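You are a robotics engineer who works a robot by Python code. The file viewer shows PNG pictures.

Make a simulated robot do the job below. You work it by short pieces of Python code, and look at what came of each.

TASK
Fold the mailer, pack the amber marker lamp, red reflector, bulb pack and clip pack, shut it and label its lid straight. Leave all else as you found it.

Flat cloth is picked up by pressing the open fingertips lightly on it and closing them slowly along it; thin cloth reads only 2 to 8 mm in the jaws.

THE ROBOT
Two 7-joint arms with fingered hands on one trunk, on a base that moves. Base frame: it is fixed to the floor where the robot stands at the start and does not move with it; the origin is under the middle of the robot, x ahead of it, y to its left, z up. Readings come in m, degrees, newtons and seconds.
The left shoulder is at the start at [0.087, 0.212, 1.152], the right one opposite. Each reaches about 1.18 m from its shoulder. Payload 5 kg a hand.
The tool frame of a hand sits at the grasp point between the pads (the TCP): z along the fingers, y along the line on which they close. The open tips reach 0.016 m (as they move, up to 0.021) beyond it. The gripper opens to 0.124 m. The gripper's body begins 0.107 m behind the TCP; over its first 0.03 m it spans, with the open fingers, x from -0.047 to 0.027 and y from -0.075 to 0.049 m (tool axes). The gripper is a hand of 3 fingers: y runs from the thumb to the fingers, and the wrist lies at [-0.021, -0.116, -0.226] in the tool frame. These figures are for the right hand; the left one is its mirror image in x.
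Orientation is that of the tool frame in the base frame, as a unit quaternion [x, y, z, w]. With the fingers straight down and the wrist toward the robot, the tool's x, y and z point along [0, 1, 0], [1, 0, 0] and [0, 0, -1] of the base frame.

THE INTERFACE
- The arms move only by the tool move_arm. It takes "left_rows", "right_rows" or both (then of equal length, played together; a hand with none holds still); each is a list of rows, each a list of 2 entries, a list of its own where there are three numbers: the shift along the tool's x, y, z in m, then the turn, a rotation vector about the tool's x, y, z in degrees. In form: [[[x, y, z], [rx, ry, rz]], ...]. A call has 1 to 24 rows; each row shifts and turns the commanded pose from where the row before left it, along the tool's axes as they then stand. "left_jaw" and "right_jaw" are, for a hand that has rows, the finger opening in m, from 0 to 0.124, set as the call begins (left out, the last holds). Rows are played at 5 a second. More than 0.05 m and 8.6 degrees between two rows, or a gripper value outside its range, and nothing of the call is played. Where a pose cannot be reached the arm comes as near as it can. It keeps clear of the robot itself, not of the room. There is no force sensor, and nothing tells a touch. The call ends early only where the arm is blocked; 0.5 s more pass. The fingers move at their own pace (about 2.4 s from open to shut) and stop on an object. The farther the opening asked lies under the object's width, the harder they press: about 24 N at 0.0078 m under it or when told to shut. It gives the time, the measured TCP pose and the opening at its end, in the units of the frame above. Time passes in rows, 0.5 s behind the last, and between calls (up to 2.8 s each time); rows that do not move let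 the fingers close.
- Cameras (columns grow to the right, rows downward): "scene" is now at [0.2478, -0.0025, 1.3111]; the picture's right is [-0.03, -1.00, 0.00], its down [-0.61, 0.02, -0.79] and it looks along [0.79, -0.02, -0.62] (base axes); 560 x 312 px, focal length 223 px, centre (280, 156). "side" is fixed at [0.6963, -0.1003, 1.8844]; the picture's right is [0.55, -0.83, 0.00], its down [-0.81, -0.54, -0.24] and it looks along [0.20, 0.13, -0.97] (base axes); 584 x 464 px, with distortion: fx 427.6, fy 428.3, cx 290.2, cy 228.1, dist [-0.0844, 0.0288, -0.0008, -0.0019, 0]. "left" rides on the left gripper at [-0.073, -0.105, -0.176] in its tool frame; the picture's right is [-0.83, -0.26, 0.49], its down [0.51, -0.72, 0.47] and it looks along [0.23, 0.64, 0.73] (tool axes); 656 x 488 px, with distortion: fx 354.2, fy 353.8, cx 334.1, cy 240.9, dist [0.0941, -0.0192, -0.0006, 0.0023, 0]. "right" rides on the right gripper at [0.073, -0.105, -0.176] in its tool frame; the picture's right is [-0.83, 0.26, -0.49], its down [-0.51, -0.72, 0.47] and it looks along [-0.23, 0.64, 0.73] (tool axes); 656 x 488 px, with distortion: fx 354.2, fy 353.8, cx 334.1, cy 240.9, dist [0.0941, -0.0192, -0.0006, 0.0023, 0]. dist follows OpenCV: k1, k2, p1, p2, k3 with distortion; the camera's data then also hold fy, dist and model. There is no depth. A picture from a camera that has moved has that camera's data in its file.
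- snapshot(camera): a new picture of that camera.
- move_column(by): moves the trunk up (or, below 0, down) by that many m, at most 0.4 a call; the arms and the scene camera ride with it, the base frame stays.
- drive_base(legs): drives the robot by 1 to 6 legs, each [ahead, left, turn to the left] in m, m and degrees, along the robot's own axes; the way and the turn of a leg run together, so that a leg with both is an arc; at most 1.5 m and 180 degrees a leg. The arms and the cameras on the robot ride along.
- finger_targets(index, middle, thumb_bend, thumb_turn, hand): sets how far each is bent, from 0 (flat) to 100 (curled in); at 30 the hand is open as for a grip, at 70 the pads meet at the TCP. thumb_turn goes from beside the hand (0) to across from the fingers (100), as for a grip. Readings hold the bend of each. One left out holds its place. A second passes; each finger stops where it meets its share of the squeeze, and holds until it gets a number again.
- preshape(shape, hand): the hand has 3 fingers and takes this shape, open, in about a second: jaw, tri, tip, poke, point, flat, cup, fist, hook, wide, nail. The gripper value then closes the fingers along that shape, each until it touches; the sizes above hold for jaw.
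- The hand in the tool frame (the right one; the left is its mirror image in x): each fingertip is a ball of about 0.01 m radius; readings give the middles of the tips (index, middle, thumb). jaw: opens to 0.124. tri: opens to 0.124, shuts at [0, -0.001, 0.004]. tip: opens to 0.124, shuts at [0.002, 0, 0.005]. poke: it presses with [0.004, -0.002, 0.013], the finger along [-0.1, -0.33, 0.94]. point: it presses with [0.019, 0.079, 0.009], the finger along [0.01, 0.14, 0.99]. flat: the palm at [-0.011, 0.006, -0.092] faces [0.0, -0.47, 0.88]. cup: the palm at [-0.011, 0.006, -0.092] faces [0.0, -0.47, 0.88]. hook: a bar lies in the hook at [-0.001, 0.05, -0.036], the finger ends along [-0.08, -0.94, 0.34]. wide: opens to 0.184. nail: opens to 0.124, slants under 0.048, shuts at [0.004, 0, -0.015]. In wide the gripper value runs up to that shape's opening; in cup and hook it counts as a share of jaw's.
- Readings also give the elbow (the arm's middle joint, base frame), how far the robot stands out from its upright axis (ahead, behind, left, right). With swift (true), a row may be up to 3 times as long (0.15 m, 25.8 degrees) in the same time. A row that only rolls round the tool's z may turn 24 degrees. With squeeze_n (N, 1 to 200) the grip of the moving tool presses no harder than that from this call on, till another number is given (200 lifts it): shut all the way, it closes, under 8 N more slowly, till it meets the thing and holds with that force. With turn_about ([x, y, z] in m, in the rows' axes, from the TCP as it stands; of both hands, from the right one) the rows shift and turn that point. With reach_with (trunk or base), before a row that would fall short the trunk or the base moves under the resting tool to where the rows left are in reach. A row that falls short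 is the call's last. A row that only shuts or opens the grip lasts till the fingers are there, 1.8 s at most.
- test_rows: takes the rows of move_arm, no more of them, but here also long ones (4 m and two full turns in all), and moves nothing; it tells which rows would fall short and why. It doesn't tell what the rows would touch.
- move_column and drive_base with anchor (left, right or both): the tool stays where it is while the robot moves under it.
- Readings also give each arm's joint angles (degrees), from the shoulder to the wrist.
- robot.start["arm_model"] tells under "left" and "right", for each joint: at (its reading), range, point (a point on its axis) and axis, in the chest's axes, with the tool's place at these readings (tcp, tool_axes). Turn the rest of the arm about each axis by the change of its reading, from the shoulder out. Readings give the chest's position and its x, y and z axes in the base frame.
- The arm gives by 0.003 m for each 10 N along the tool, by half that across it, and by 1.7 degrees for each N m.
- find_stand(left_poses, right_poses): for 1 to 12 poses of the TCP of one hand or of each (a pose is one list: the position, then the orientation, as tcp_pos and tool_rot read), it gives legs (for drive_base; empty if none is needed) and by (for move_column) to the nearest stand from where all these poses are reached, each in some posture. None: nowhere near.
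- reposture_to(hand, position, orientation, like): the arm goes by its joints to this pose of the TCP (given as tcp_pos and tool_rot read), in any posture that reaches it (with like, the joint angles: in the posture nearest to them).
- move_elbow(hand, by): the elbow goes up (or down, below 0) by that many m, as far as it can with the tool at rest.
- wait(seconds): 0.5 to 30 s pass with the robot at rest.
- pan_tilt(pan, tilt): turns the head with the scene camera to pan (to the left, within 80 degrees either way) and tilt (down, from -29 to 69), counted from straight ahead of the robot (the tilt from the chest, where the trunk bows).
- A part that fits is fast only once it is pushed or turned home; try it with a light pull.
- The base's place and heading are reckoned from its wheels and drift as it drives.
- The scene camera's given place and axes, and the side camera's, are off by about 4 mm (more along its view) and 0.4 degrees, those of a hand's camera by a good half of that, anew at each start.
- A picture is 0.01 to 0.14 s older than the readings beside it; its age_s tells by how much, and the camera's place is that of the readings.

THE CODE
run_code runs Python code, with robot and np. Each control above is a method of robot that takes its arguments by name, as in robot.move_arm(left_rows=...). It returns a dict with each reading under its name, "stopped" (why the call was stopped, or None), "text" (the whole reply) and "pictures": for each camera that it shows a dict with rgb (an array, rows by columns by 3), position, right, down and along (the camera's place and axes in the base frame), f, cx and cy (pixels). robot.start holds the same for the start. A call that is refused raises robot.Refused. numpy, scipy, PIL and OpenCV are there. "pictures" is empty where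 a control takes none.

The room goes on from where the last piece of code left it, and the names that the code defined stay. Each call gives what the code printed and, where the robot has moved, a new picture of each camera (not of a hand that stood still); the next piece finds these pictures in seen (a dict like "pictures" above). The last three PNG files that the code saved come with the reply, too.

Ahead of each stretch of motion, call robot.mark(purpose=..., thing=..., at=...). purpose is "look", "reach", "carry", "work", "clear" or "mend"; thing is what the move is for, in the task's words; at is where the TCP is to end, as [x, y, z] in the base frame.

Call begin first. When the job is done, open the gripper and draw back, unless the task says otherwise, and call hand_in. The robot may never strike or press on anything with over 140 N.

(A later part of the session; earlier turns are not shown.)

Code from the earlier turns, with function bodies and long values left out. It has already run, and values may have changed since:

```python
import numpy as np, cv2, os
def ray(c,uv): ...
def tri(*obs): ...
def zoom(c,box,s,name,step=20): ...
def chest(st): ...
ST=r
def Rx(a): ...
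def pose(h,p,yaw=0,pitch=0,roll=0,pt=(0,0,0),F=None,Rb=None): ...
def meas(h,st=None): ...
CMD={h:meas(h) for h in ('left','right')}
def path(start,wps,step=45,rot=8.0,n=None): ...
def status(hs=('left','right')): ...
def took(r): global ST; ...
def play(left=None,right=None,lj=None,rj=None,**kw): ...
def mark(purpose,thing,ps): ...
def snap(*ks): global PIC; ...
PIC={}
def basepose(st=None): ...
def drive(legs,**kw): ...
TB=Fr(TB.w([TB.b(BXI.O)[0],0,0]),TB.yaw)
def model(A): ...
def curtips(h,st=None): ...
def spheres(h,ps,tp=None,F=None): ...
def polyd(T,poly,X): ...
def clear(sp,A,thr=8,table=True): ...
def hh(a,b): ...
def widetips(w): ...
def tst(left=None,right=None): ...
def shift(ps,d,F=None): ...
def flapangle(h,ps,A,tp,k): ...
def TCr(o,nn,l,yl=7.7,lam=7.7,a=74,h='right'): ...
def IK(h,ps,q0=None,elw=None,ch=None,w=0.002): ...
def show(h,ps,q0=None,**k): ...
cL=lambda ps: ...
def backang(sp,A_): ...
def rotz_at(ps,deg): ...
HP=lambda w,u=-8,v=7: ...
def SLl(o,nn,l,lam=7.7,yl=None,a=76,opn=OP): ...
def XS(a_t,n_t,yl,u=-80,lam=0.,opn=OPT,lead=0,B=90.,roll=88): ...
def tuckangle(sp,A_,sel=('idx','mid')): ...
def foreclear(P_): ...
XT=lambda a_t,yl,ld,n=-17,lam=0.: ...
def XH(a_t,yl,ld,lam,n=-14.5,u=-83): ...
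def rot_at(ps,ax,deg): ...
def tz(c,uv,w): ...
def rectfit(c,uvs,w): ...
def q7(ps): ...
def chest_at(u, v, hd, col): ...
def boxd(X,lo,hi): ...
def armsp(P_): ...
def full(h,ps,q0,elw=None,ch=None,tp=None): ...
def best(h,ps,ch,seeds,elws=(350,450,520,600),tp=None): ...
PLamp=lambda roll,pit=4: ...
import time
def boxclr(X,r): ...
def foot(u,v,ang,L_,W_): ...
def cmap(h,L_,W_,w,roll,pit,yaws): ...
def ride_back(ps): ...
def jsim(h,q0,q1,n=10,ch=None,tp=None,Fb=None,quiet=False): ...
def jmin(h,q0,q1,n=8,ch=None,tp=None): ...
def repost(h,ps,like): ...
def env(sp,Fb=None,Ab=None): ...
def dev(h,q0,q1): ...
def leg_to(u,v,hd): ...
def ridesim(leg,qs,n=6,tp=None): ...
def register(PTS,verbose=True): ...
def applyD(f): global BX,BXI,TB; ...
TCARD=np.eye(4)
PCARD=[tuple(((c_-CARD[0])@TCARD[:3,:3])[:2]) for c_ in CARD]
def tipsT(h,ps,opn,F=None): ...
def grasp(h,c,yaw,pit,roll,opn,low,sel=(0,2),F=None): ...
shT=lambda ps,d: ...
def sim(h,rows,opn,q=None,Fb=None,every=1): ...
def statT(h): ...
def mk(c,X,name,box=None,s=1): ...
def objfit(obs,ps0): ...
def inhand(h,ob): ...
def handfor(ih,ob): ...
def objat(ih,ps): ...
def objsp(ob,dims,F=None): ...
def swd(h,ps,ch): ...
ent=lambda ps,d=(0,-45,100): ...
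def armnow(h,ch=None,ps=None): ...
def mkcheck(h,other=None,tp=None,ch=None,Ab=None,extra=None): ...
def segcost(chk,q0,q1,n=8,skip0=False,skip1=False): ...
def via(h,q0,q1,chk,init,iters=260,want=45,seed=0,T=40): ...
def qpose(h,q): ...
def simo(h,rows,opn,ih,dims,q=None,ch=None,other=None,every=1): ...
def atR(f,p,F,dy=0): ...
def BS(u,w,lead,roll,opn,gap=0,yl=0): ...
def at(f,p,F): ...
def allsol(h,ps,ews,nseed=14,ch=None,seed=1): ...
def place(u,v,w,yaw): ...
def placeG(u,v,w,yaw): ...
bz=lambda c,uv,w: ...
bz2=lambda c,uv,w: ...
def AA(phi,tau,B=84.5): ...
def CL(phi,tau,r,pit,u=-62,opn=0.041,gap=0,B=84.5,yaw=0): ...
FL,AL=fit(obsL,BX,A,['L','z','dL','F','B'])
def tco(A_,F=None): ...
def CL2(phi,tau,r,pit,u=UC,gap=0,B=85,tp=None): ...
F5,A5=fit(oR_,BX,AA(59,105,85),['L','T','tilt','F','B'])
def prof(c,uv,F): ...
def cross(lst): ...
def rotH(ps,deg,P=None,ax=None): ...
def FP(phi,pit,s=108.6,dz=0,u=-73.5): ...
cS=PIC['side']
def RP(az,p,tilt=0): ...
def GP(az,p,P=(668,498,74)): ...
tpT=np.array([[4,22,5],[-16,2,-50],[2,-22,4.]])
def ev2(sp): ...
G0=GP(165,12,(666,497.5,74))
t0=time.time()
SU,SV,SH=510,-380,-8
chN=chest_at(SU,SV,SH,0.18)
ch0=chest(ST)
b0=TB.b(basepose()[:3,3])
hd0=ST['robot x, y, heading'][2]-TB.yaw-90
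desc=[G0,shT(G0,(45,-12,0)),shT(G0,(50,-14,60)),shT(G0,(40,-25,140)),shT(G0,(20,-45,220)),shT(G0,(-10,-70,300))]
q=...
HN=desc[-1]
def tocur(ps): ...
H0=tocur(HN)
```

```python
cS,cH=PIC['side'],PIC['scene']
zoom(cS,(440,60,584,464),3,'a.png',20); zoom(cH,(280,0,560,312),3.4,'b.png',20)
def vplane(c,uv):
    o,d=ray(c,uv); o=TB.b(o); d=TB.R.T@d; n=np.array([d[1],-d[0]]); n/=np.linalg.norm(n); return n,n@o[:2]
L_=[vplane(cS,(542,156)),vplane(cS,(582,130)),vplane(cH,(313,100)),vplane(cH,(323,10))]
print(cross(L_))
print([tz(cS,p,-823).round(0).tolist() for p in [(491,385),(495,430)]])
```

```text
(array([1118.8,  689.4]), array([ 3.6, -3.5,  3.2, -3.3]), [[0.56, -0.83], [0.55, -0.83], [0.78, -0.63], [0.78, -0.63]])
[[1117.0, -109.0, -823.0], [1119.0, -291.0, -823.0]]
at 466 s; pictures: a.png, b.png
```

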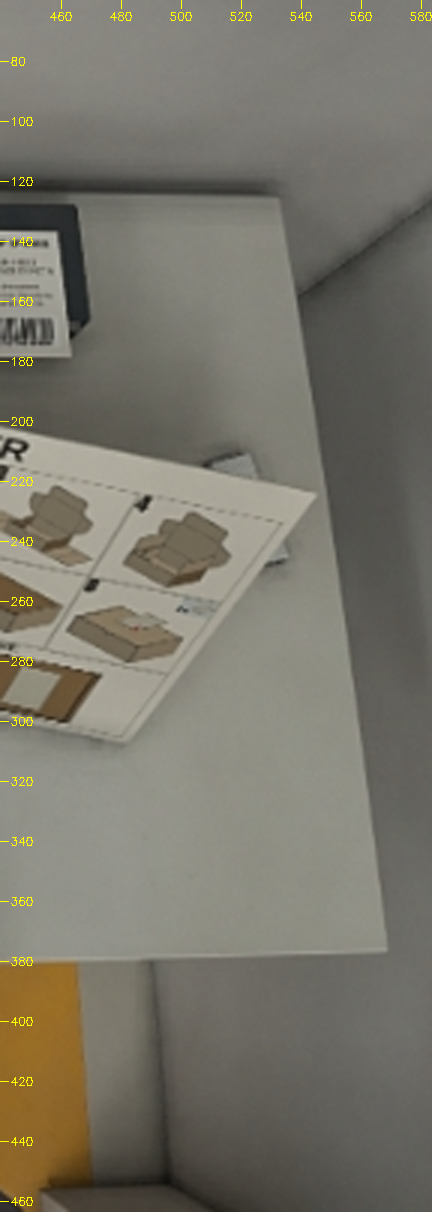

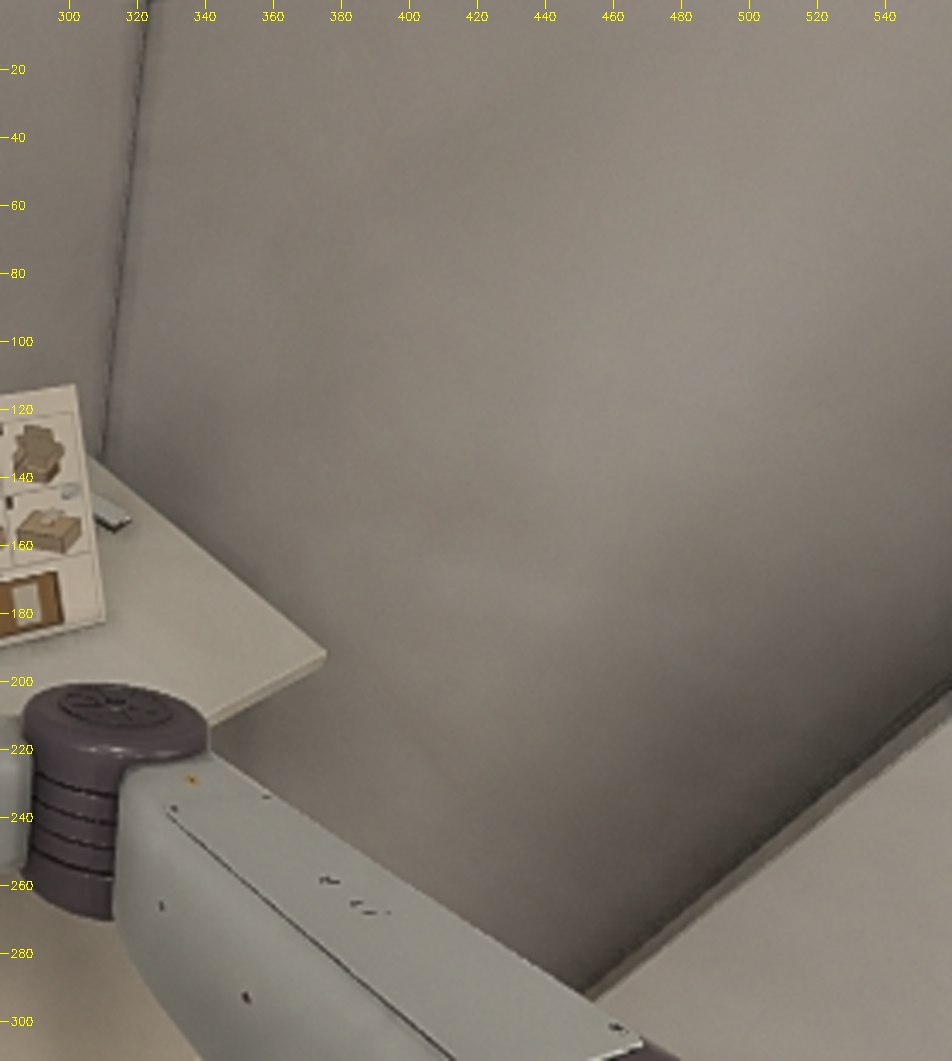

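```python
def ev2(sp):
    X,r,n=sp; o={}; o['card']=polyd(TCARD,PCARD,X)-r; o['pil']=np.minimum(boxd(X,(935,-900,-900),(1200,-385,2000)),1115-X[:,0])-r
    o['disp']=np.minimum(boxd(X,(591,520,0),(709,625,74)),boxd(X,(600,510,68),(699,521,74)))-r; o['tab']=boxd(X,(-345,0,-32),(930,680,-2))-r; o['white']=boxd(X,(815,320,0),(890,425,22))-r; o['wall']=685-X[:,1]-r
    return {k:(int(round(d.min())),str(n[d.argmin()])) for k,d in o.items()}
G0=GP(167,12,(666,497.5,74))
desc=[G0,shT(G0,(40,-6,0)),shT(G0,(40,-4,60)),shT(G0,(25,5,140)),shT(G0,(-10,5,220)),shT(G0,(-60,0,290))]
for (u,v,hd) in [(470,-385,-8),(480,-400,-5),(450,-390,-3)]:
    chN=chest_at(u,v,hd,0.18); print((u,v,hd))
    for ew0 in (330,400,470):
        q=np.array([89,28,-101,55,-50,50,-75.]); out=[]
        for i,p in enumerate(desc):
            q,e,P_,sp=full('right',p,q,ew0 if i==0 else None,chN,tpT); ev=ev2(sp); out.append((ev['card'][0],ev['pil'][0]))
            if i in (0,5): print('  ',q.round(0).astype(int).tolist(),round(e),P_[3].round(0),swd('right',p,chN),end='')
        print('\n     ',out)
```

```text
(470, -385, -8)
   [79, 25, -70, 46, -72, 66, -78] 0 [909.  -0. 330.] 875   [95, 29, -69, 64, -72, 75, -54] 0 [945.  18. 455.] 818
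      [(31, 131), (64, 116), (79, 95), (105, 88), (119, 86), (125, 95)]
   [91, 25, -102, 46, -42, 56, -86] 0 [917.  22. 400.] 875   [113, 30, -104, 64, -44, 61, -63] 0 [951.  16. 566.] 818
      [(35, 123), (67, 108), (90, 87), (114, 80), (119, 79), (125, 89)]
   [103, 19, -138, 46, -2, 51, -101] 0 [882.  54. 470.] 875   [129, 20, -141, 64, -3, 53, -84] 0 [889.  24. 678.] 818
      [(31, 155), (62, 138), (92, 126), (114, 126), (119, 133), (125, 151)]
(480, -400, -5)
   [78, 26, -68, 45, -73, 66, -78] 0 [911.  -0. 330.] 877   [95, 31, -68, 64, -73, 75, -54] 0 [947.  19. 454.] 820
      [(32, 129), (65, 113), (80, 92), (105, 85), (119, 83), (125, 93)]
   [91, 27, -102, 45, -42, 56, -85] 0 [919.  23. 400.] 877   [113, 32, -104, 64, -44, 61, -63] 0 [954.  17. 564.] 820
      [(36, 121), (68, 105), (91, 84), (114, 77), (119, 76), (125, 86)]
   [103, 21, -138, 45, -1, 51, -101] 0 [883.  55. 470.] 877   [129, 22, -143, 64, -2, 53, -84] 0 [890.  24. 678.] 820
      [(31, 147), (62, 137), (92, 125), (114, 124), (119, 131), (125, 143)]
(450, -390, -3)
   [77, 32, -67, 49, -71, 66, -78] 0 [909.  -0. 330.] 867   [94, 37, -67, 67, -72, 76, -54] 0 [943.  18. 451.] 807
      [(31, 131), (64, 117), (78, 98), (104, 90), (119, 89), (125, 97)]
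   [90, 33, -99, 49, -44, 56, -85] 0 [918.  23. 400.] 867   [112, 38, -101, 67, -47, 62, -62] 0 [952.  15. 556.] 807
      [(35, 122), (67, 109), (89, 89), (114, 82), (119, 80), (125, 88)]
   [102, 28, -133, 49, -7, 51, -100] 0 [888.  55. 470.] 867   [129, 30, -138, 67, -10, 54, -81] 0 [900.  23. 669.] 807
      [(32, 152), (63, 136), (92, 121), (114, 119), (119, 124), (125, 140)]
at 466 s; pictures: none, as the robot has not moved
```

```python
SU,SV,SH=490,-385,-7
chN=chest_at(SU,SV,SH,0.18)
G0=GP(170,12,(666,497.5,74))
tpC=np.array([[4,10,5],[-16,2,-50],[2,-10,4.]])
th=24; PL=pose('right',(34,55-101*np.cos(np.radians(th)),76+101*np.sin(np.radians(th))),Rb=Rx(-th)@RP(170,12),pt=(2,0,5))
qPL,e,P_,spPL=full('right',PL,[85,-5,-95,84,-75,50,-12],None,chN,tpC); print(qPL.round(0),e,P_[3].round(0))
tpP=widetips(0.03)
for yaw,pit in ((30,-5),(45,-5),(60,-5),(90,-5),(90,15),(60,15)):
    ps=pose('left',(15,40,93),yaw,pit,pt=tpP[0])
    for ew,qq,el in allsol('left',ps,(420,),nseed=5,ch=chN):
        _,e,P_,sp=full('left',ps,qq,None,chN,tpP); print(yaw,pit,qq.round(0).astype(int).tolist(),el.round(0),hh(sp,spPL))
```

```text
[ 86.   0. -96.  85. -76.  53. -18.] 0.008301966706021612 [724.  75. 356.]
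30 -5 [-22, 77, 20, 120, 61, -50, 20] [-185. -300.  420.] (38, 'th2', 'th3')
45 -5 [-19, 77, 18, 115, 76, -48, -5] [-184. -293.  420.] (54, 'th2', 'th3')
60 -5 [-10, 78, 11, 110, 89, -51, -28] [-183. -275.  420.] (53, 'idx1', 'th2')
90 -5 [23, 79, -20, 101, 106, -63, -64] [-174. -222.  420.] (40, 'idx1', 'th2')
90 -5 [94, -9, 101, 101, 113, 111, 18] [384. 134. 420.] (-27, 'upper', 'fore')
90 -5 [22, 79, -20, 101, -74, 63, 116] [-174. -222.  420.] (40, 'idx1', 'th2')
90 15 [12, 79, -15, 93, -46, 59, 91] [-178. -239.  420.] (43, 'idx1', 'th2')
90 15 [12, 79, -15, 93, 134, -59, -89] [-178. -239.  420.] (43, 'idx1', 'th2')
60 15 [-32, 75, 26, 108, 117, -32, -58] [-185. -328.  420.] (48, 'idx1', 'th2')
at 466 s; pictures: none, as the robot has not moved
```

```python
A=dict(AA(90.5,82,85)); A['F']=84; MP=[model(A)[k] for k in ('F','B','L','T','dL','dR','oL','oR','iL','iR')]
ch0=chest(ST); chA=chest_at(b0[0],b0[1],hd0,0.18)
def tocur(ps): 
    Rr=chA[1]@chN[1].T; return (chA[0]+Rr@(ps[0]-chN[0]),Rr@ps[1])
LHN=pose('left',(-55,45,175),75,10); LH0=tocur(LHN); print('left travel',TB.b(LH0[0]).round(0))
c0=CMD['left']; rowsLc=path(c0,[shift(c0,(-12,12,6)),shift(c0,(-55,14,40)),LH0],step=45)
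qL=simo('left',rowsLc,0.06,None,None)
HN=shT(G0,(-60,0,292)); H0=tocur(HN); print('right travel',TB.b(H0[0]).round(0))
qH,e,P_,sp=full('right',HN,[113,30,-104,64,-44,61,-63],540,chN,tpT); print(qH.round(0),e,P_[3].round(0),ev2(sp))
chk=mkcheck('right',tp=widetips(0.06))
q0=np.array(ST['right_joint angles']); print(q0,segcost(chk,q0,qH,n=12)); jsim('right',q0,qH,n=10,tp=widetips(0.06))
leg=leg_to(SU,SV,SH); print(leg); ridesim(leg,{'left':qL,'right':qH},tp=widetips(0.06))
```

```text
left travel [-47. 206. 175.]
[-94. 176.  75.] [55, 94, -92, 90, 25, 46, 110] 0 el [-393. -133.  515.] box (2, 'idx3') card 401 pil 831 
[-114.  172.   95.] [55, 96, -91, 90, 22, 48, 111] 0 el [-399. -145.  531.] box (28, 'idx3') card 424 pil 831 
[-107.  176.  103.] [56, 97, -89, 90, 16, 47, 109] 0 el [-399. -146.  534.] box (26, 'mid3') card 416 pil 831 
[-100.  179.  111.] [57, 97, -86, 91, 11, 47, 108] 0 el [-400. -146.  536.] box (26, 'mid3') card 409 pil 831 
[-94. 183. 119.] [57, 97, -84, 92, 5, 46, 106] 0 el [-400. -147.  539.] box (32, 'mid3') card 402 pil 831 
[-87. 186. 127.] [58, 97, -82, 93, -1, 46, 105] 0 el [-400. -148.  541.] box (40, 'mid3') card 395 pil 831 
[-80. 189. 135.] [59, 98, -79, 94, -7, 45, 104] 0 el [-400. -148.  544.] box (50, 'mid3') card 388 pil 831 
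[-74. 193. 143.] [59, 98, -77, 96, -14, 45, 104] 0 el [-400. -148.  546.] box (59, 'mid3') card 382 pil 831 
[-67. 196. 151.] [60, 98, -75, 97, -20, 45, 103] 0 el [-400. -149.  547.] box (63, 'th3') card 375 pil 831 
[-60. 200. 159.] [60, 98, -73, 99, -26, 44, 102] 0 el [-400. -149.  549.] box (67, 'th3') card 369 pil 831 
[-53. 203. 167.] [60, 98, -70, 101, -32, 44, 101] 0 el [-400. -149.  550.] box (73, 'th3') card 361 pil 831 
[-47. 206. 175.] [61, 98, -68, 103, -38, 44, 100] 0 el [-400. -148.  551.] box (80, 'th3') card 355 pil 831 
right travel [628. 282. 367.]
[109.  30. -95.  63. -50.  66. -62.] 1.0375528757253708e-10 [963.  27. 540.] {'card': (129, 'mid1'), 'pil': (77, 'upper'), 'disp': (245, 'idx1'), 'tab': (319, 'mid1'), 'white': (335, 'palm'), 'wall': (124, 'cam')}
[ 73.3 -11.8 -86.3  96.8  29.  -85.6  60. ] (np.float64(863.1932231325171), np.float64(221.94507498898042), np.float64(0.0), np.float64(39.736871514962075))
0.0 tcp [ 11.  83. 127.] wr [ 57. -17. 357.] el [ 470. -153.  276.] box (36, 'mid3') card 351 tab 160
0.1 tcp [ 56. 177. 139.] wr [107.  28. 339.] el [ 510. -151.  296.] box (42, 'th3') card 293 tab 171
0.2 tcp [110. 260. 168.] wr [166.  71. 329.] el [ 549. -151.  319.] box (65, 'th3') card 217 tab 185
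0.3 tcp [168. 326. 210.] wr [231. 110. 327.] el [ 586. -155.  344.] box (121, 'th2') card 145 tab 213
0.4 tcp [225. 373. 258.] wr [303. 143. 334.] el [ 622. -162.  371.] box (156, 'cam') card 84 tab 215
0.5 tcp [279. 399. 303.] wr [379. 170. 350.] el [ 656. -173.  400.] box (222, 'palm') card 46 tab 232
0.6 tcp [333. 407. 338.] wr [459. 189. 373.] el [ 687. -187.  428.] box (261, 'palm') card 70 tab 270
0.7 tcp [391. 399. 360.] wr [541. 198. 404.] el [ 717. -205.  458.] box (307, 'idx1') card 46 tab 295
0.8 tcp [457. 376. 369.] wr [624. 198. 441.] el [ 743. -227.  486.] box (360, 'mid1') card 47 tab 296
0.9 tcp [537. 338. 368.] wr [706. 186. 483.] el [ 767. -251.  514.] box (426, 'mid3') card 52 tab 300
1.0 tcp [630. 284. 367.] wr [787. 164. 527.] el [ 789. -279.  540.] box (500, 'mid3') card 72 tab 311
[0.194, -0.244, 21.0]
0.0 base [ 200. -496.] left [-47. 206. 175.] box 80 card 355 pil 831 | right [630. 284. 367.] box 500 card 72 pil 105 | 
0.17 base [ 251. -485.] left [-38. 201. 175.] box 79 card 349 pil 789 | right [632. 320. 367.] box 510 card 51 pil 113 | 
0.33 base [ 301. -471.] left [-30. 196. 175.] box 78 card 343 pil 746 | right [632. 356. 367.] box 518 card 45 pil 125 | 
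0.5 base [ 350. -453.] left [-21. 192. 175.] box 78 card 337 pil 704 | right [630. 391. 367.] box 525 card 47 pil 131 | 
0.67 base [ 398. -433.] left [-12. 188. 175.] box 77 card 330 pil 662 | right [626. 427. 367.] box 531 card 67 pil 108 | 
0.83 base [ 445. -410.] left [ -2. 185. 175.] box 78 card 322 pil 621 | right [620. 462. 367.] box 538 card 96 pil 84 | 
1.0 base [ 490. -385.] left [  7. 182. 175.] box 78 card 314 pil 581 | right [611. 497. 367.] box 545 card 128 pil 63 |
at 466 s; pictures: none, as the robot has not moved
```

```python
HN=shT(G0,(-60,0,305)); H0=tocur(HN)
qH,e,P_,sp=full('right',HN,qH,540,chN,tpT); print(qH.round(0),e,P_[3].round(0),ev2(sp))
tp30=np.array([[4,25,5],[-16,2,-50],[2,-25,4.]])
chk=mkcheck('right',tp=tp30)
for f in (0.25,0.35):
  qm=q0*(1-f)+qH*f; pm=qpose('right',qm); Rm_=pm[1]
  for P in ((270,215,350),(330,230,360)):
    M_=(TB.w(P),Rm_); rowsRc=path(CMD['right'],[shift(CMD['right'],(5,0,35)),M_],step=46)
    q=q0
    for p in rowsRc: q,e,P_,sp=full('right',p,q,None,None,tp30)
    print(f,P,len(rowsRc),q.round(0),round(e),P_[3].round(0),np.round(segcost(chk,q,qH,n=12)))
```

```text
[108.  30. -93.  63. -52.  67. -61.] 3.8836642301720727e-13 [963.  27. 540.] {'card': (135, 'mid1'), 'pil': (77, 'upper'), 'disp': (258, 'idx1'), 'tab': (332, 'mid1'), 'white': (347, 'mid1'), 'wall': (124, 'cam')}
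0.25 (270, 215, 350) 9 [ 94.  17. -82. 112.  25. -55.  26.] 0 [ 713. -207.  430.] [515. 171.   0.  92.]
0.25 (330, 230, 360) 10 [ 94.  22. -80. 110.  31. -49.  20.] 0 [ 744. -236.  436.] [464. 169.   0.  92.]
0.35 (270, 215, 350) 11 [ 98.  20. -92. 114.   8. -44.  24.] 0 [ 732. -219.  457.] [468. 131.   0.  92.]
0.35 (330, 230, 360) 11 [ 98.  25. -90. 113.  12. -38.  19.] 0 [ 763. -252.  461.] [407. 124.   0.  92.]
at 466 s; pictures: none, as the robot has not moved
```

```python
qm=q0*0.65+qH*0.35; M_=(TB.w((300,220,360)),qpose('right',qm)[1])
c0=CMD['left']; l_a=[shift(c0,(-6,12,3)),shift(c0,(-35,14,22))]
r_a=[shift(CMD['right'],(2,0,15)),shift(CMD['right'],(8,2,45))]
rowsLc=path(l_a[-1],[shift(c0,(-55,14,50)),LH0],step=45); rowsRc=path(r_a[-1],[M_],step=46,n=len(rowsLc))
print(len(rowsLc)); q=simo('right',r_a+rowsRc,tp30,None,None,every=2)
print(tst(l_a+rowsLc,r_a+rowsRc))
for p in l_a: print(clear(spheres('left',p,widetips(0.092)),A,12))
```

```text
11
[ 12.  80. 143.] [74, -12, -85, 98, 30, -87, 60] 0 el [ 472. -150.  282.] box (52, 'idx3') card 368 pil 421 
[ 43.  96. 190.] [79, -10, -84, 102, 30, -88, 56] 0 el [ 499. -139.  313.] box (100, 'th3') card 359 pil 405 
[ 94. 121. 224.] [84, -4, -85, 107, 27, -83, 49] 0 el [ 551. -139.  347.] box (131, 'th3') card 326 pil 369 
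[146. 145. 258.] [88, 2, -86, 111, 24, -76, 41] 0 el [ 605. -149.  381.] box (162, 'th3') card 291 pil 326 
[197. 170. 292.] [92, 9, -88, 114, 20, -67, 34] 0 el [ 658. -171.  411.] box (194, 'th3') card 256 pil 275 
[249. 195. 326.] [95, 16, -89, 115, 15, -55, 27] 0 el [ 708. -201.  437.] box (240, 'th3') card 225 pil 217 
[300. 220. 360.] [98, 23, -90, 114, 10, -41, 21] 0 el [ 750. -237.  458.] box (292, 'idx3') card 203 pil 162 
every row is in reach
[(11, 'B', 'idx3')]
[]
at 466 s; pictures: scene, side
```

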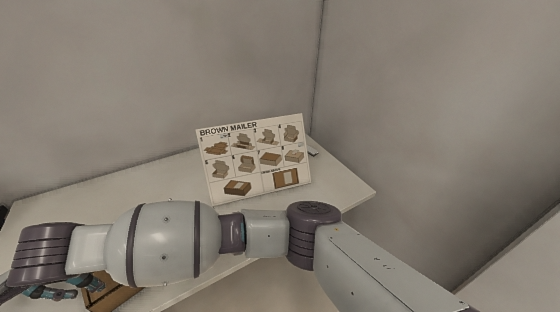

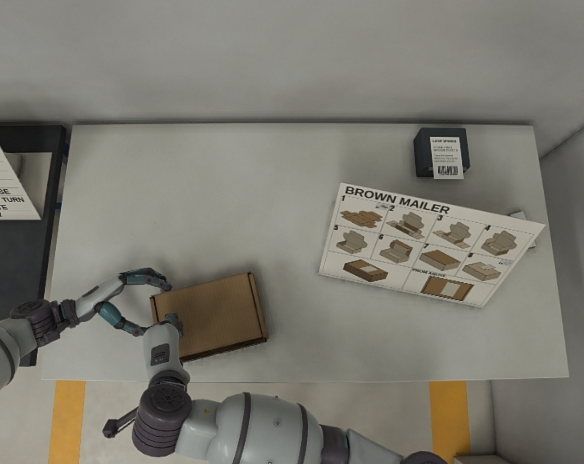

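```python
mark('clear','mailer',l_a[-1])
play(left=l_a,right=r_a)
mark('reach','label',G0)
took(robot.preshape(shape='tip',hand='right'))
play(left=rowsLc,right=rowsRc,lj=0.03,rj=0.03)
status(); print(np.round(curtips('right'),1)); snap()
```

```text
left tcp [-102.4   81.1  175.3] err [-0.4 -0.5  0.3] [ 0.1 -0.2 -0.1] w 0.0278 jaw [60.0, 60.0, 61.0, 100.0] elb [-527. -181.  554.] q [ 59.  98. -67. 103. -37.  44. 100.]
   tips [[-78.5, 70.9, 175.2], [-75.4, 93.9, 174.5], [-127.0, 83.8, 166.5]]
right tcp [239.   13.8 362.9] err [ 0.6 -0.3  2.9] [-0.1  0.1  0. ] w 0.0309 tip [59.0, 93.0, 60.0, 100.0] elb [ 572. -532.  491.] q [102.  23. -95. 114.   8. -40.  27.]
   tips [[220.6, 31.6, 367.3], [229.6, -30.3, 400.3], [259.9, 2.0, 353.4]]
[[  1.4  25.4   5. ]
 [-13.6  -5.6 -56.7]
 [ -0.2 -25.6   3.1]]
at 471 s; pictures: scene, right, left, side
```

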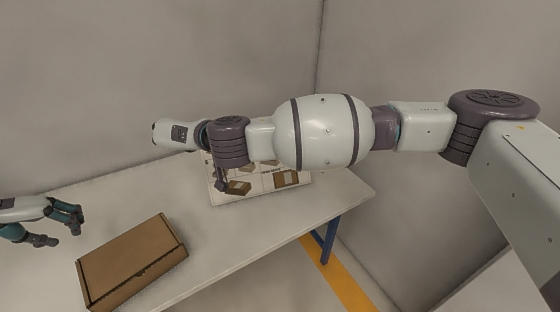

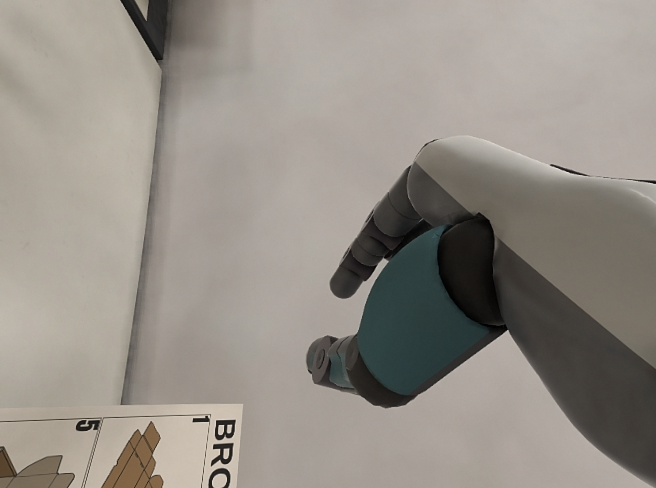

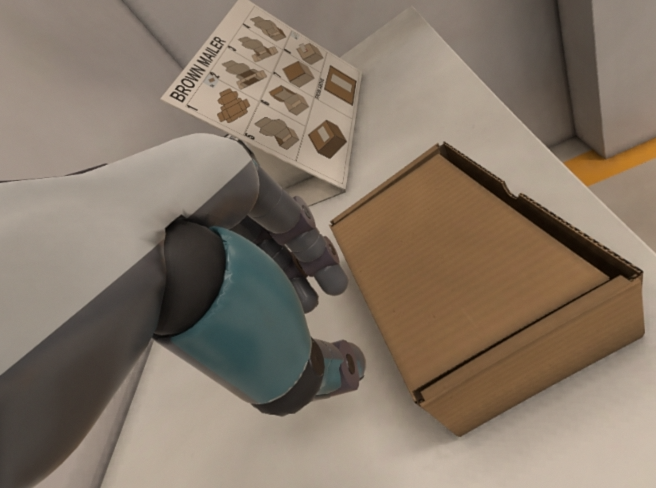

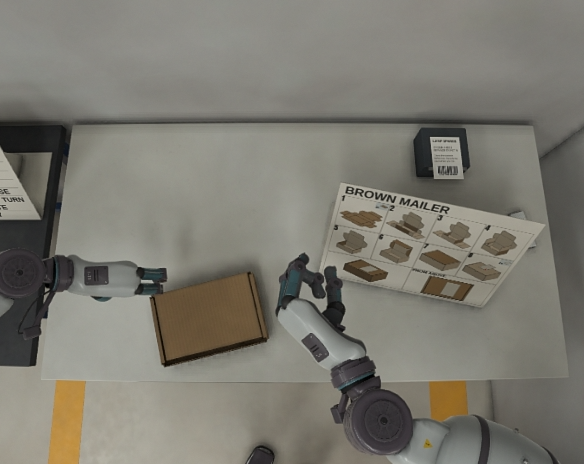

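```python
tp30=curtips('right'); chk=mkcheck('right',tp=tp30)
sc=segcost(chk,np.array(ST['right_joint angles']),qH,n=12); print(np.round(sc)); assert sc[1]<170 and sc[3]>50
repost('right',H0,qH); statT('right')
leg=leg_to(SU,SV,SH); print(leg); ridesim(leg,{'left':np.array(ST['left_joint angles']),'right':np.array(ST['right_joint angles'])},tp=tp30)
```

```text
[437. 127.   0.  98.]
right tcp [627.7 281.5 379.9] err [-0.5 -1.  -0.1] w 0.0305 [59.0, 93.0, 60.0, 100.0] elb [ 788. -280.  536.] q [107.  30. -92.  63. -53.  68. -61.] tips [[628.8, 282.5, 354.0], [667.4, 241.9, 397.2], [620.4, 285.5, 404.3]]
[0.194, -0.244, 21.0]
0.0 base [ 200. -496.] left [-46. 205. 176.] box 83 card 368 pil 831 | right [628. 282. 381.] box 521 card 94 pil 105 | 
0.17 base [ 251. -485.] left [-37. 200. 176.] box 82 card 362 pil 788 | right [631. 318. 381.] box 530 card 73 pil 112 | 
0.33 base [ 301. -471.] left [-28. 195. 176.] box 82 card 355 pil 745 | right [631. 354. 381.] box 538 card 66 pil 124 | 
0.5 base [ 350. -453.] left [-19. 190. 176.] box 82 card 348 pil 703 | right [629. 389. 381.] box 544 card 76 pil 130 | 
0.67 base [ 398. -433.] left [-10. 187. 176.] box 83 card 340 pil 661 | right [625. 425. 381.] box 550 card 92 pil 108 | 
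0.83 base [ 445. -410.] left [ -1. 184. 176.] box 83 card 332 pil 620 | right [619. 460. 381.] box 557 card 115 pil 84 | 
1.0 base [ 490. -385.] left [  9. 181. 176.] box 83 card 325 pil 580 | right [611. 495. 381.] box 564 card 142 pil 63 |
at 475 s; pictures: scene, right, side
```

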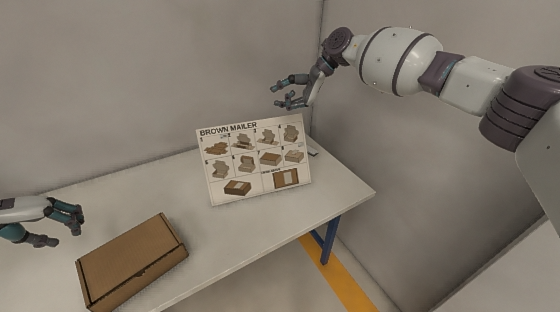

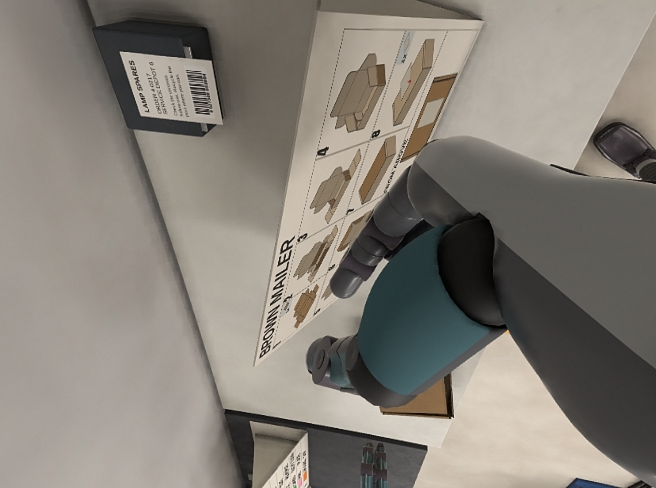

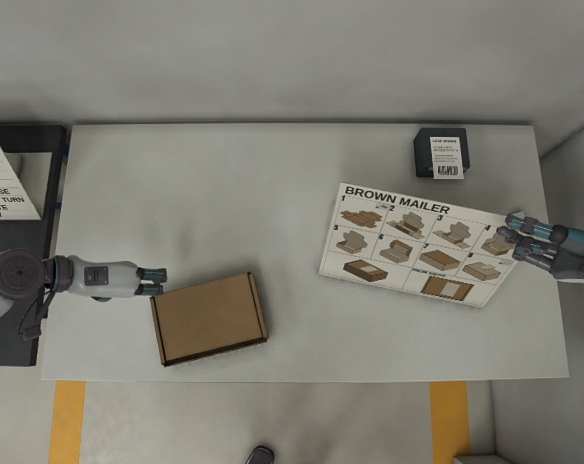

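```python
snap('right','side'); cR_=PIC['right']; cS=PIC['side']; PRE=dict(PIC)
zoom(cR_,(80,0,240,150),7,'a.png',10); zoom(cR_,(300,0,656,200),3,'b.png',20)
X,res=tri((cR_,(620,128)),(cS,(262,447))); print(TB.b(X).round(0),res)
mk(cR_,TB.w(np.array([[327.5,264,0],[737,174.5,0],[770,320,262],[359,408,262]])),'c.png')
```

```text
[ 236. -445. -894.] [0.12962271402542447, 0.12962271402542455]
at 475 s; pictures: a.png, b.png, c.png
```

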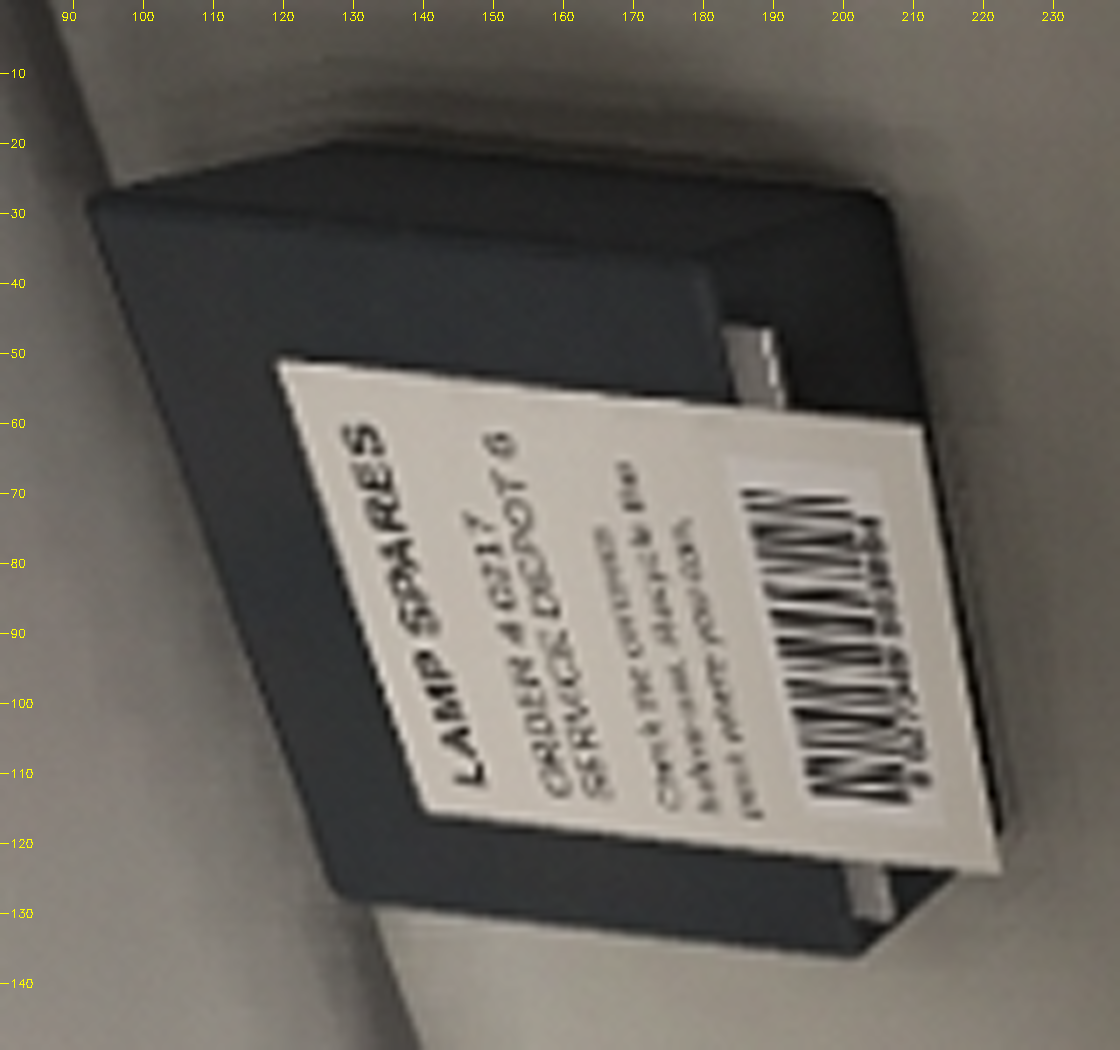

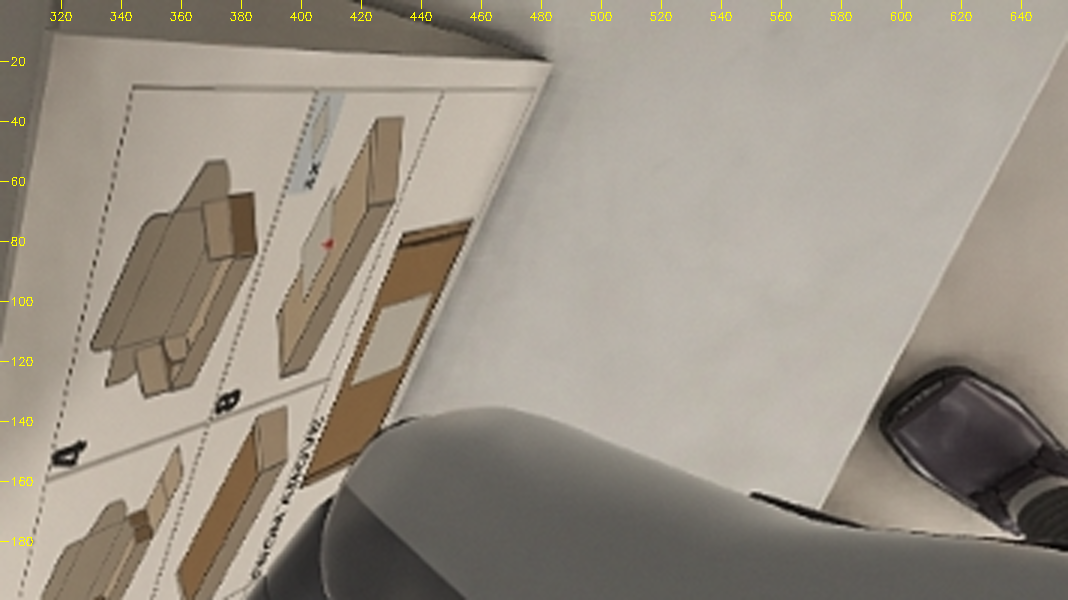

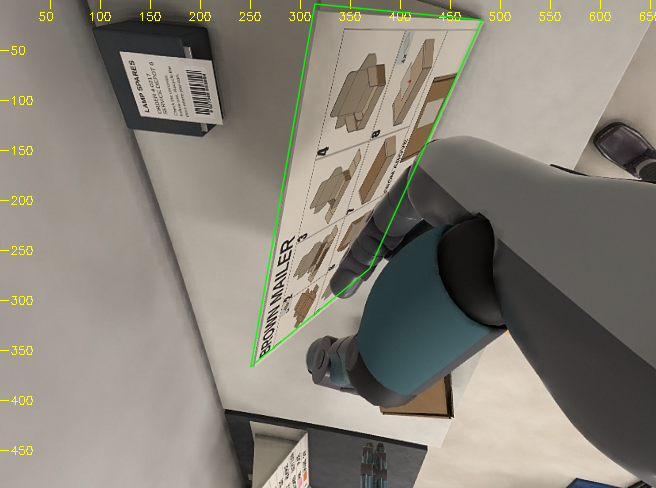

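```python
LS={'BL':(429.3,136.5),'BR':(458.6,136.7),'FR':(463.3,178.3),'FL':(433.4,178.3)}
for k,uv in {'BR':(118.7,50.7),'FR':(211.3,60.3),'FL':(222.3,124),'BL':(140,115.3)}.items():
    X,res=tri((cR_,uv),(cS,LS[k])); print(k,TB.b(X).round(1),np.round(res[0]*1000,1))
mark('reach','label',G0)
D=drive([leg]); print(ST['stopped'],ST['robot x, y, heading'],TB.b(basepose()[:3,3]).round(0),ST['robot x, y, heading'][2]-TB.yaw-90)
statT('right'); statT('left'); snap()
zoom(PIC['right'],(200,0,480,280),4,'a.png',10)
```

```text
BR [688.9 600.1  71.2] 0.9
FR [689.2 486.1  70.3] 1.7
FL [613.1 486.3  69.5] 1.3
BL [612.5 600.2  70.4] 0.7
None [0.4069, -0.5748, 26.0] [ 492. -391. -823.] -7.507669357661058
right tcp [614.8 490.8 380.1] err [-5.6  2.8  0.1] w 0.0305 [59.0, 93.0, 60.0, 100.0] elb [966.  20. 536.] q [107.  30. -92.  63. -53.  68. -61.] tips [[615.4, 492.2, 354.2], [665.9, 468.0, 397.3], [606.5, 492.0, 404.5]]
left tcp [ 11.7 177.7 174.7] err [-3.  -2.8 -0.3] w 0.0278 [60.0, 60.0, 61.0, 100.0] elb [-191. -281.  554.] q [ 59.  98. -67. 103. -37.  44. 100.] tips [[37.2, 182.8, 174.6], [26.8, 203.5, 174.0], [-10.1, 166.0, 165.9]]
at 478 s; pictures: scene, right, left, side, a.png
```

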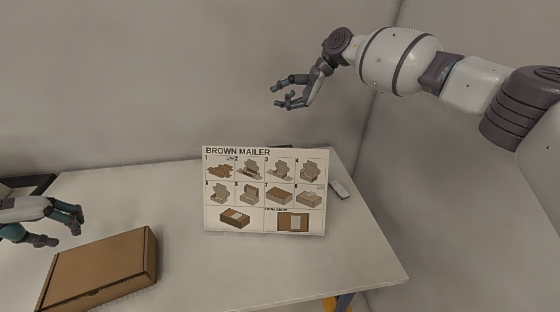

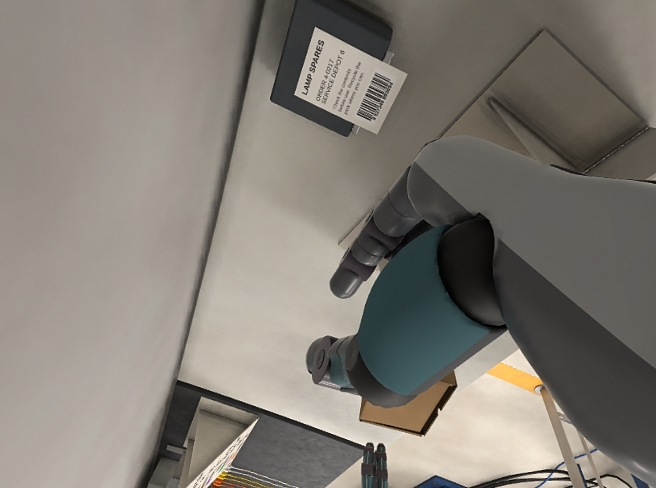

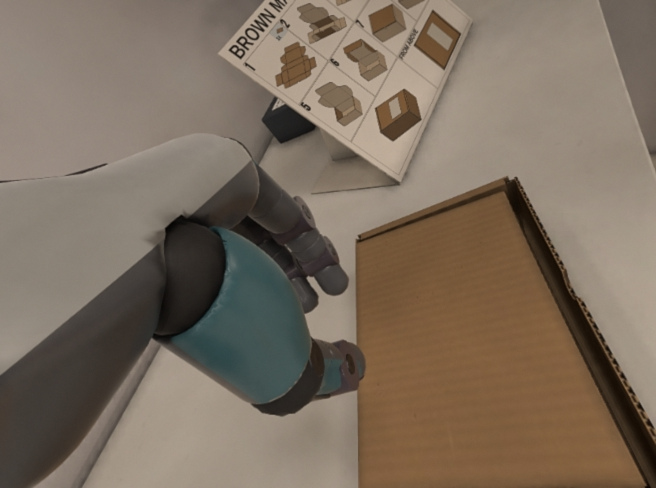

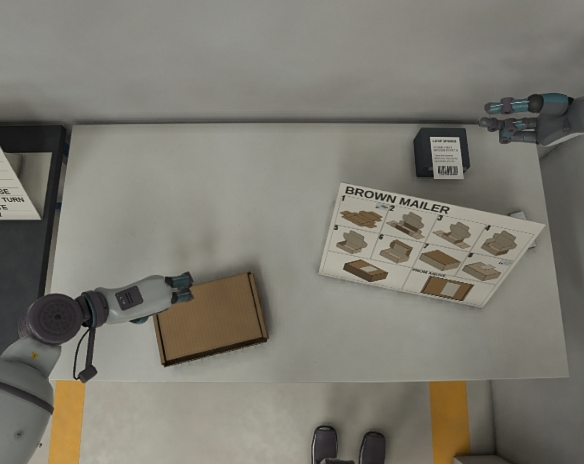

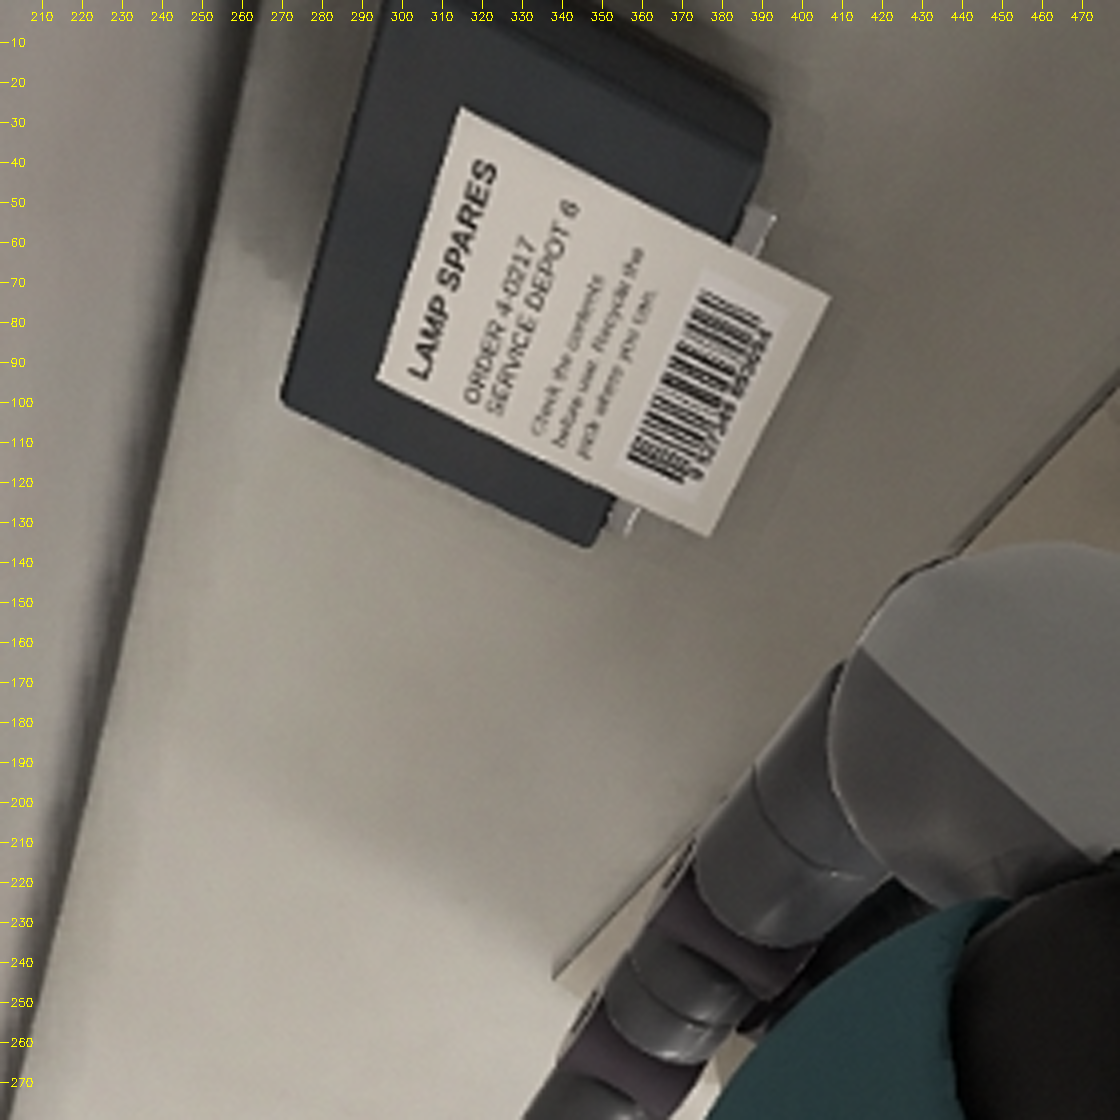

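```python
cR_,cL_,cH,cS=PIC['right'],PIC['left'],PIC['scene'],PIC['side']; HOVPIC=cR_
PTS={'labBR':[(None,LS['BR']),(cR_,(314.6,25.8))],'labFR':[(None,LS['FR']),(cR_,(407.2,73.5))],'labFL':[(None,LS['FL']),(cR_,(376.8,133.7))],'labBL':[(None,LS['BL']),(cR_,(293,94))],
 'cardTL':[(None,(340.3,182.3)),(cL_,(218.5,52.5)),(cH,(201.5,146))],'cardBL':[(None,(318,272.5)),(cL_,(400,183)),(cH,(204.5,230))],'cardBR':[(None,(481.5,307)),(cL_,(473,19)),(cH,(324,236))],'cardTR':[(None,(545,224)),(cH,(328.3,149.5))]}
fD=register(PTS)
```

```text
shift [-4.23  2.05 -0.39]
labBR [688.9 598.8  78.3] 0.1
labFR [689.8 486.6  76. ] 0.0
labFL [614.2 485.7  75.2] 0.6
labBL [613.  598.8  76.8] 0.1
cardTL [356.1 405.5 266.8] 1.4
cardBL [327.  263.6   3.3] 3.2
cardBR [733.7 175.6   9.6] 1.3
cardTR [759.5 317.5 274.8] 0.1
at 478 s; pictures: none, as the robot has not moved
```

```python
applyD(fD); FL=fD(FL); F5=fD(F5)
for h in CMD: CMD[h]=meas(h)
statT('right')
tpn=curtips('right'); print(np.round(tpn,1))
def GP(az,p,P): return pose('right',P,Rb=RP(az,p),F=TB,pt=(0.7,0,4.2))
G0=GP(170,12,(666,497.5,74))
d1=path(CMD['right'],[shT(G0,(-10,2,220)),shT(G0,(25,0,140)),shT(G0,(42,-6,55))],step=42)
q=ST['right_joint angles']
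for p in d1+[shT(G0,(40,-6,0)),G0]:
    q,e,P_,sp=full('right',p,q,None,None,tpn); print(TB.b(p[0]).round(0),q.round(0).astype(int).tolist(),round(e),P_[3].round(0),ev2(sp))
print(tst(right=d1+path(d1[-1],[shT(G0,(40,-6,0)),G0])))
```

```text
right tcp [617.3 491.3 380.1] err [0. 0. 0.] w 0.0305 [59.0, 93.0, 60.0, 100.0] elb [972.  23. 536.] q [107.  30. -92.  63. -53.  68. -61.] tips [[618.0, 492.6, 354.2], [668.6, 468.9, 397.3], [609.1, 492.4, 404.5]]
[[  1.4  25.4   5. ]
 [-13.6  -5.6 -56.7]
 [ -0.2 -25.6   3.1]]
[635. 494. 346.] [105, 30, -92, 62, -53, 67, -64] 0 [976.  23. 518.] {'card': (129, 'mid1'), 'pil': (64, 'upper'), 'disp': (221, 'idx1'), 'tab': (297, 'idx1'), 'white': (308, 'palm'), 'wall': (124, 'cam')}
[652. 497. 311.] [103, 31, -92, 60, -53, 66, -67] 0 [978.  21. 500.] {'card': (124, 'palm'), 'pil': (62, 'upper'), 'disp': (187, 'idx1'), 'tab': (262, 'idx1'), 'white': (271, 'palm'), 'wall': (121, 'cam')}
[668. 498. 276.] [100, 31, -92, 58, -53, 66, -70] 0 [980.  19. 482.] {'card': (123, 'palm'), 'pil': (60, 'upper'), 'disp': (153, 'idx1'), 'tab': (228, 'idx1'), 'white': (234, 'palm'), 'wall': (121, 'cam')}
[683. 497. 241.] [98, 31, -92, 57, -53, 65, -73] 0 [980.  16. 464.] {'card': (122, 'palm'), 'pil': (60, 'upper'), 'disp': (121, 'idx1'), 'tab': (192, 'idx1'), 'white': (197, 'palm'), 'wall': (122, 'cam')}
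[697. 495. 205.] [95, 31, -92, 54, -53, 65, -76] 0 [979.  14. 446.] {'card': (116, 'wrist'), 'pil': (61, 'upper'), 'disp': (88, 'idx2'), 'tab': (156, 'idx1'), 'white': (160, 'mid1'), 'wall': (123, 'cam')}
[704. 493. 168.] [93, 30, -92, 52, -52, 64, -79] 0 [974.  13. 427.] {'card': (103, 'fore'), 'pil': (66, 'upper'), 'disp': (55, 'idx2'), 'tab': (119, 'idx1'), 'white': (122, 'mid1'), 'wall': (126, 'cam')}
[712. 490. 130.] [90, 29, -91, 49, -52, 63, -82] 0 [967.  13. 407.] {'card': (91, 'fore'), 'pil': (73, 'upper'), 'disp': (29, 'idx3'), 'tab': (81, 'idx1'), 'white': (85, 'mid1'), 'wall': (128, 'cam')}
[710. 490.  75.] [86, 26, -91, 43, -51, 63, -87] 0 [944.  17. 377.] {'card': (71, 'fore'), 'pil': (96, 'upper'), 'disp': (19, 'idx3'), 'tab': (26, 'idx1'), 'white': (35, 'palm'), 'wall': (128, 'cam')}
[670. 496.  75.] [87, 24, -91, 44, -52, 61, -84] 0 [927.  26. 376.] {'card': (38, 'fore'), 'pil': (113, 'upper'), 'disp': (12, 'idx2'), 'tab': (26, 'idx1'), 'white': (53, 'palm'), 'wall': (122, 'cam')}
every row is in reach
at 478 s; pictures: scene, side
```

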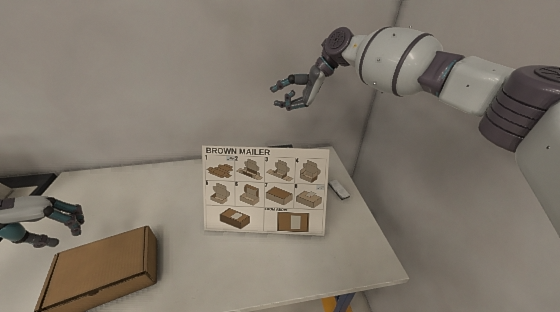

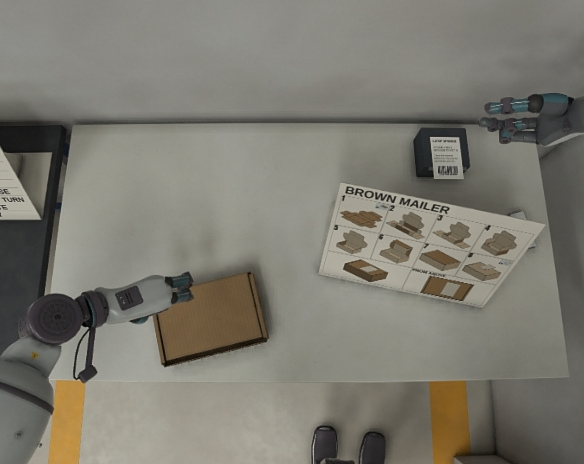

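```python
play(right=d1)
statT('right'); snap(); zoom(PIC['right'],(130,80,430,400),3.4,'a.png',10)
```

```text
right tcp [710. 489. 128.] err [-1.9 -1.1 -1.9] w 0.0305 [59.0, 93.0, 60.0, 100.0] elb [969.  12. 407.] q [ 90.  29. -90.  49. -53.  64. -82.] tips [[710.7, 490.3, 102.1], [761.1, 466.2, 145.4], [701.7, 490.2, 152.4]]
at 480 s; pictures: scene, right, side, a.png
```

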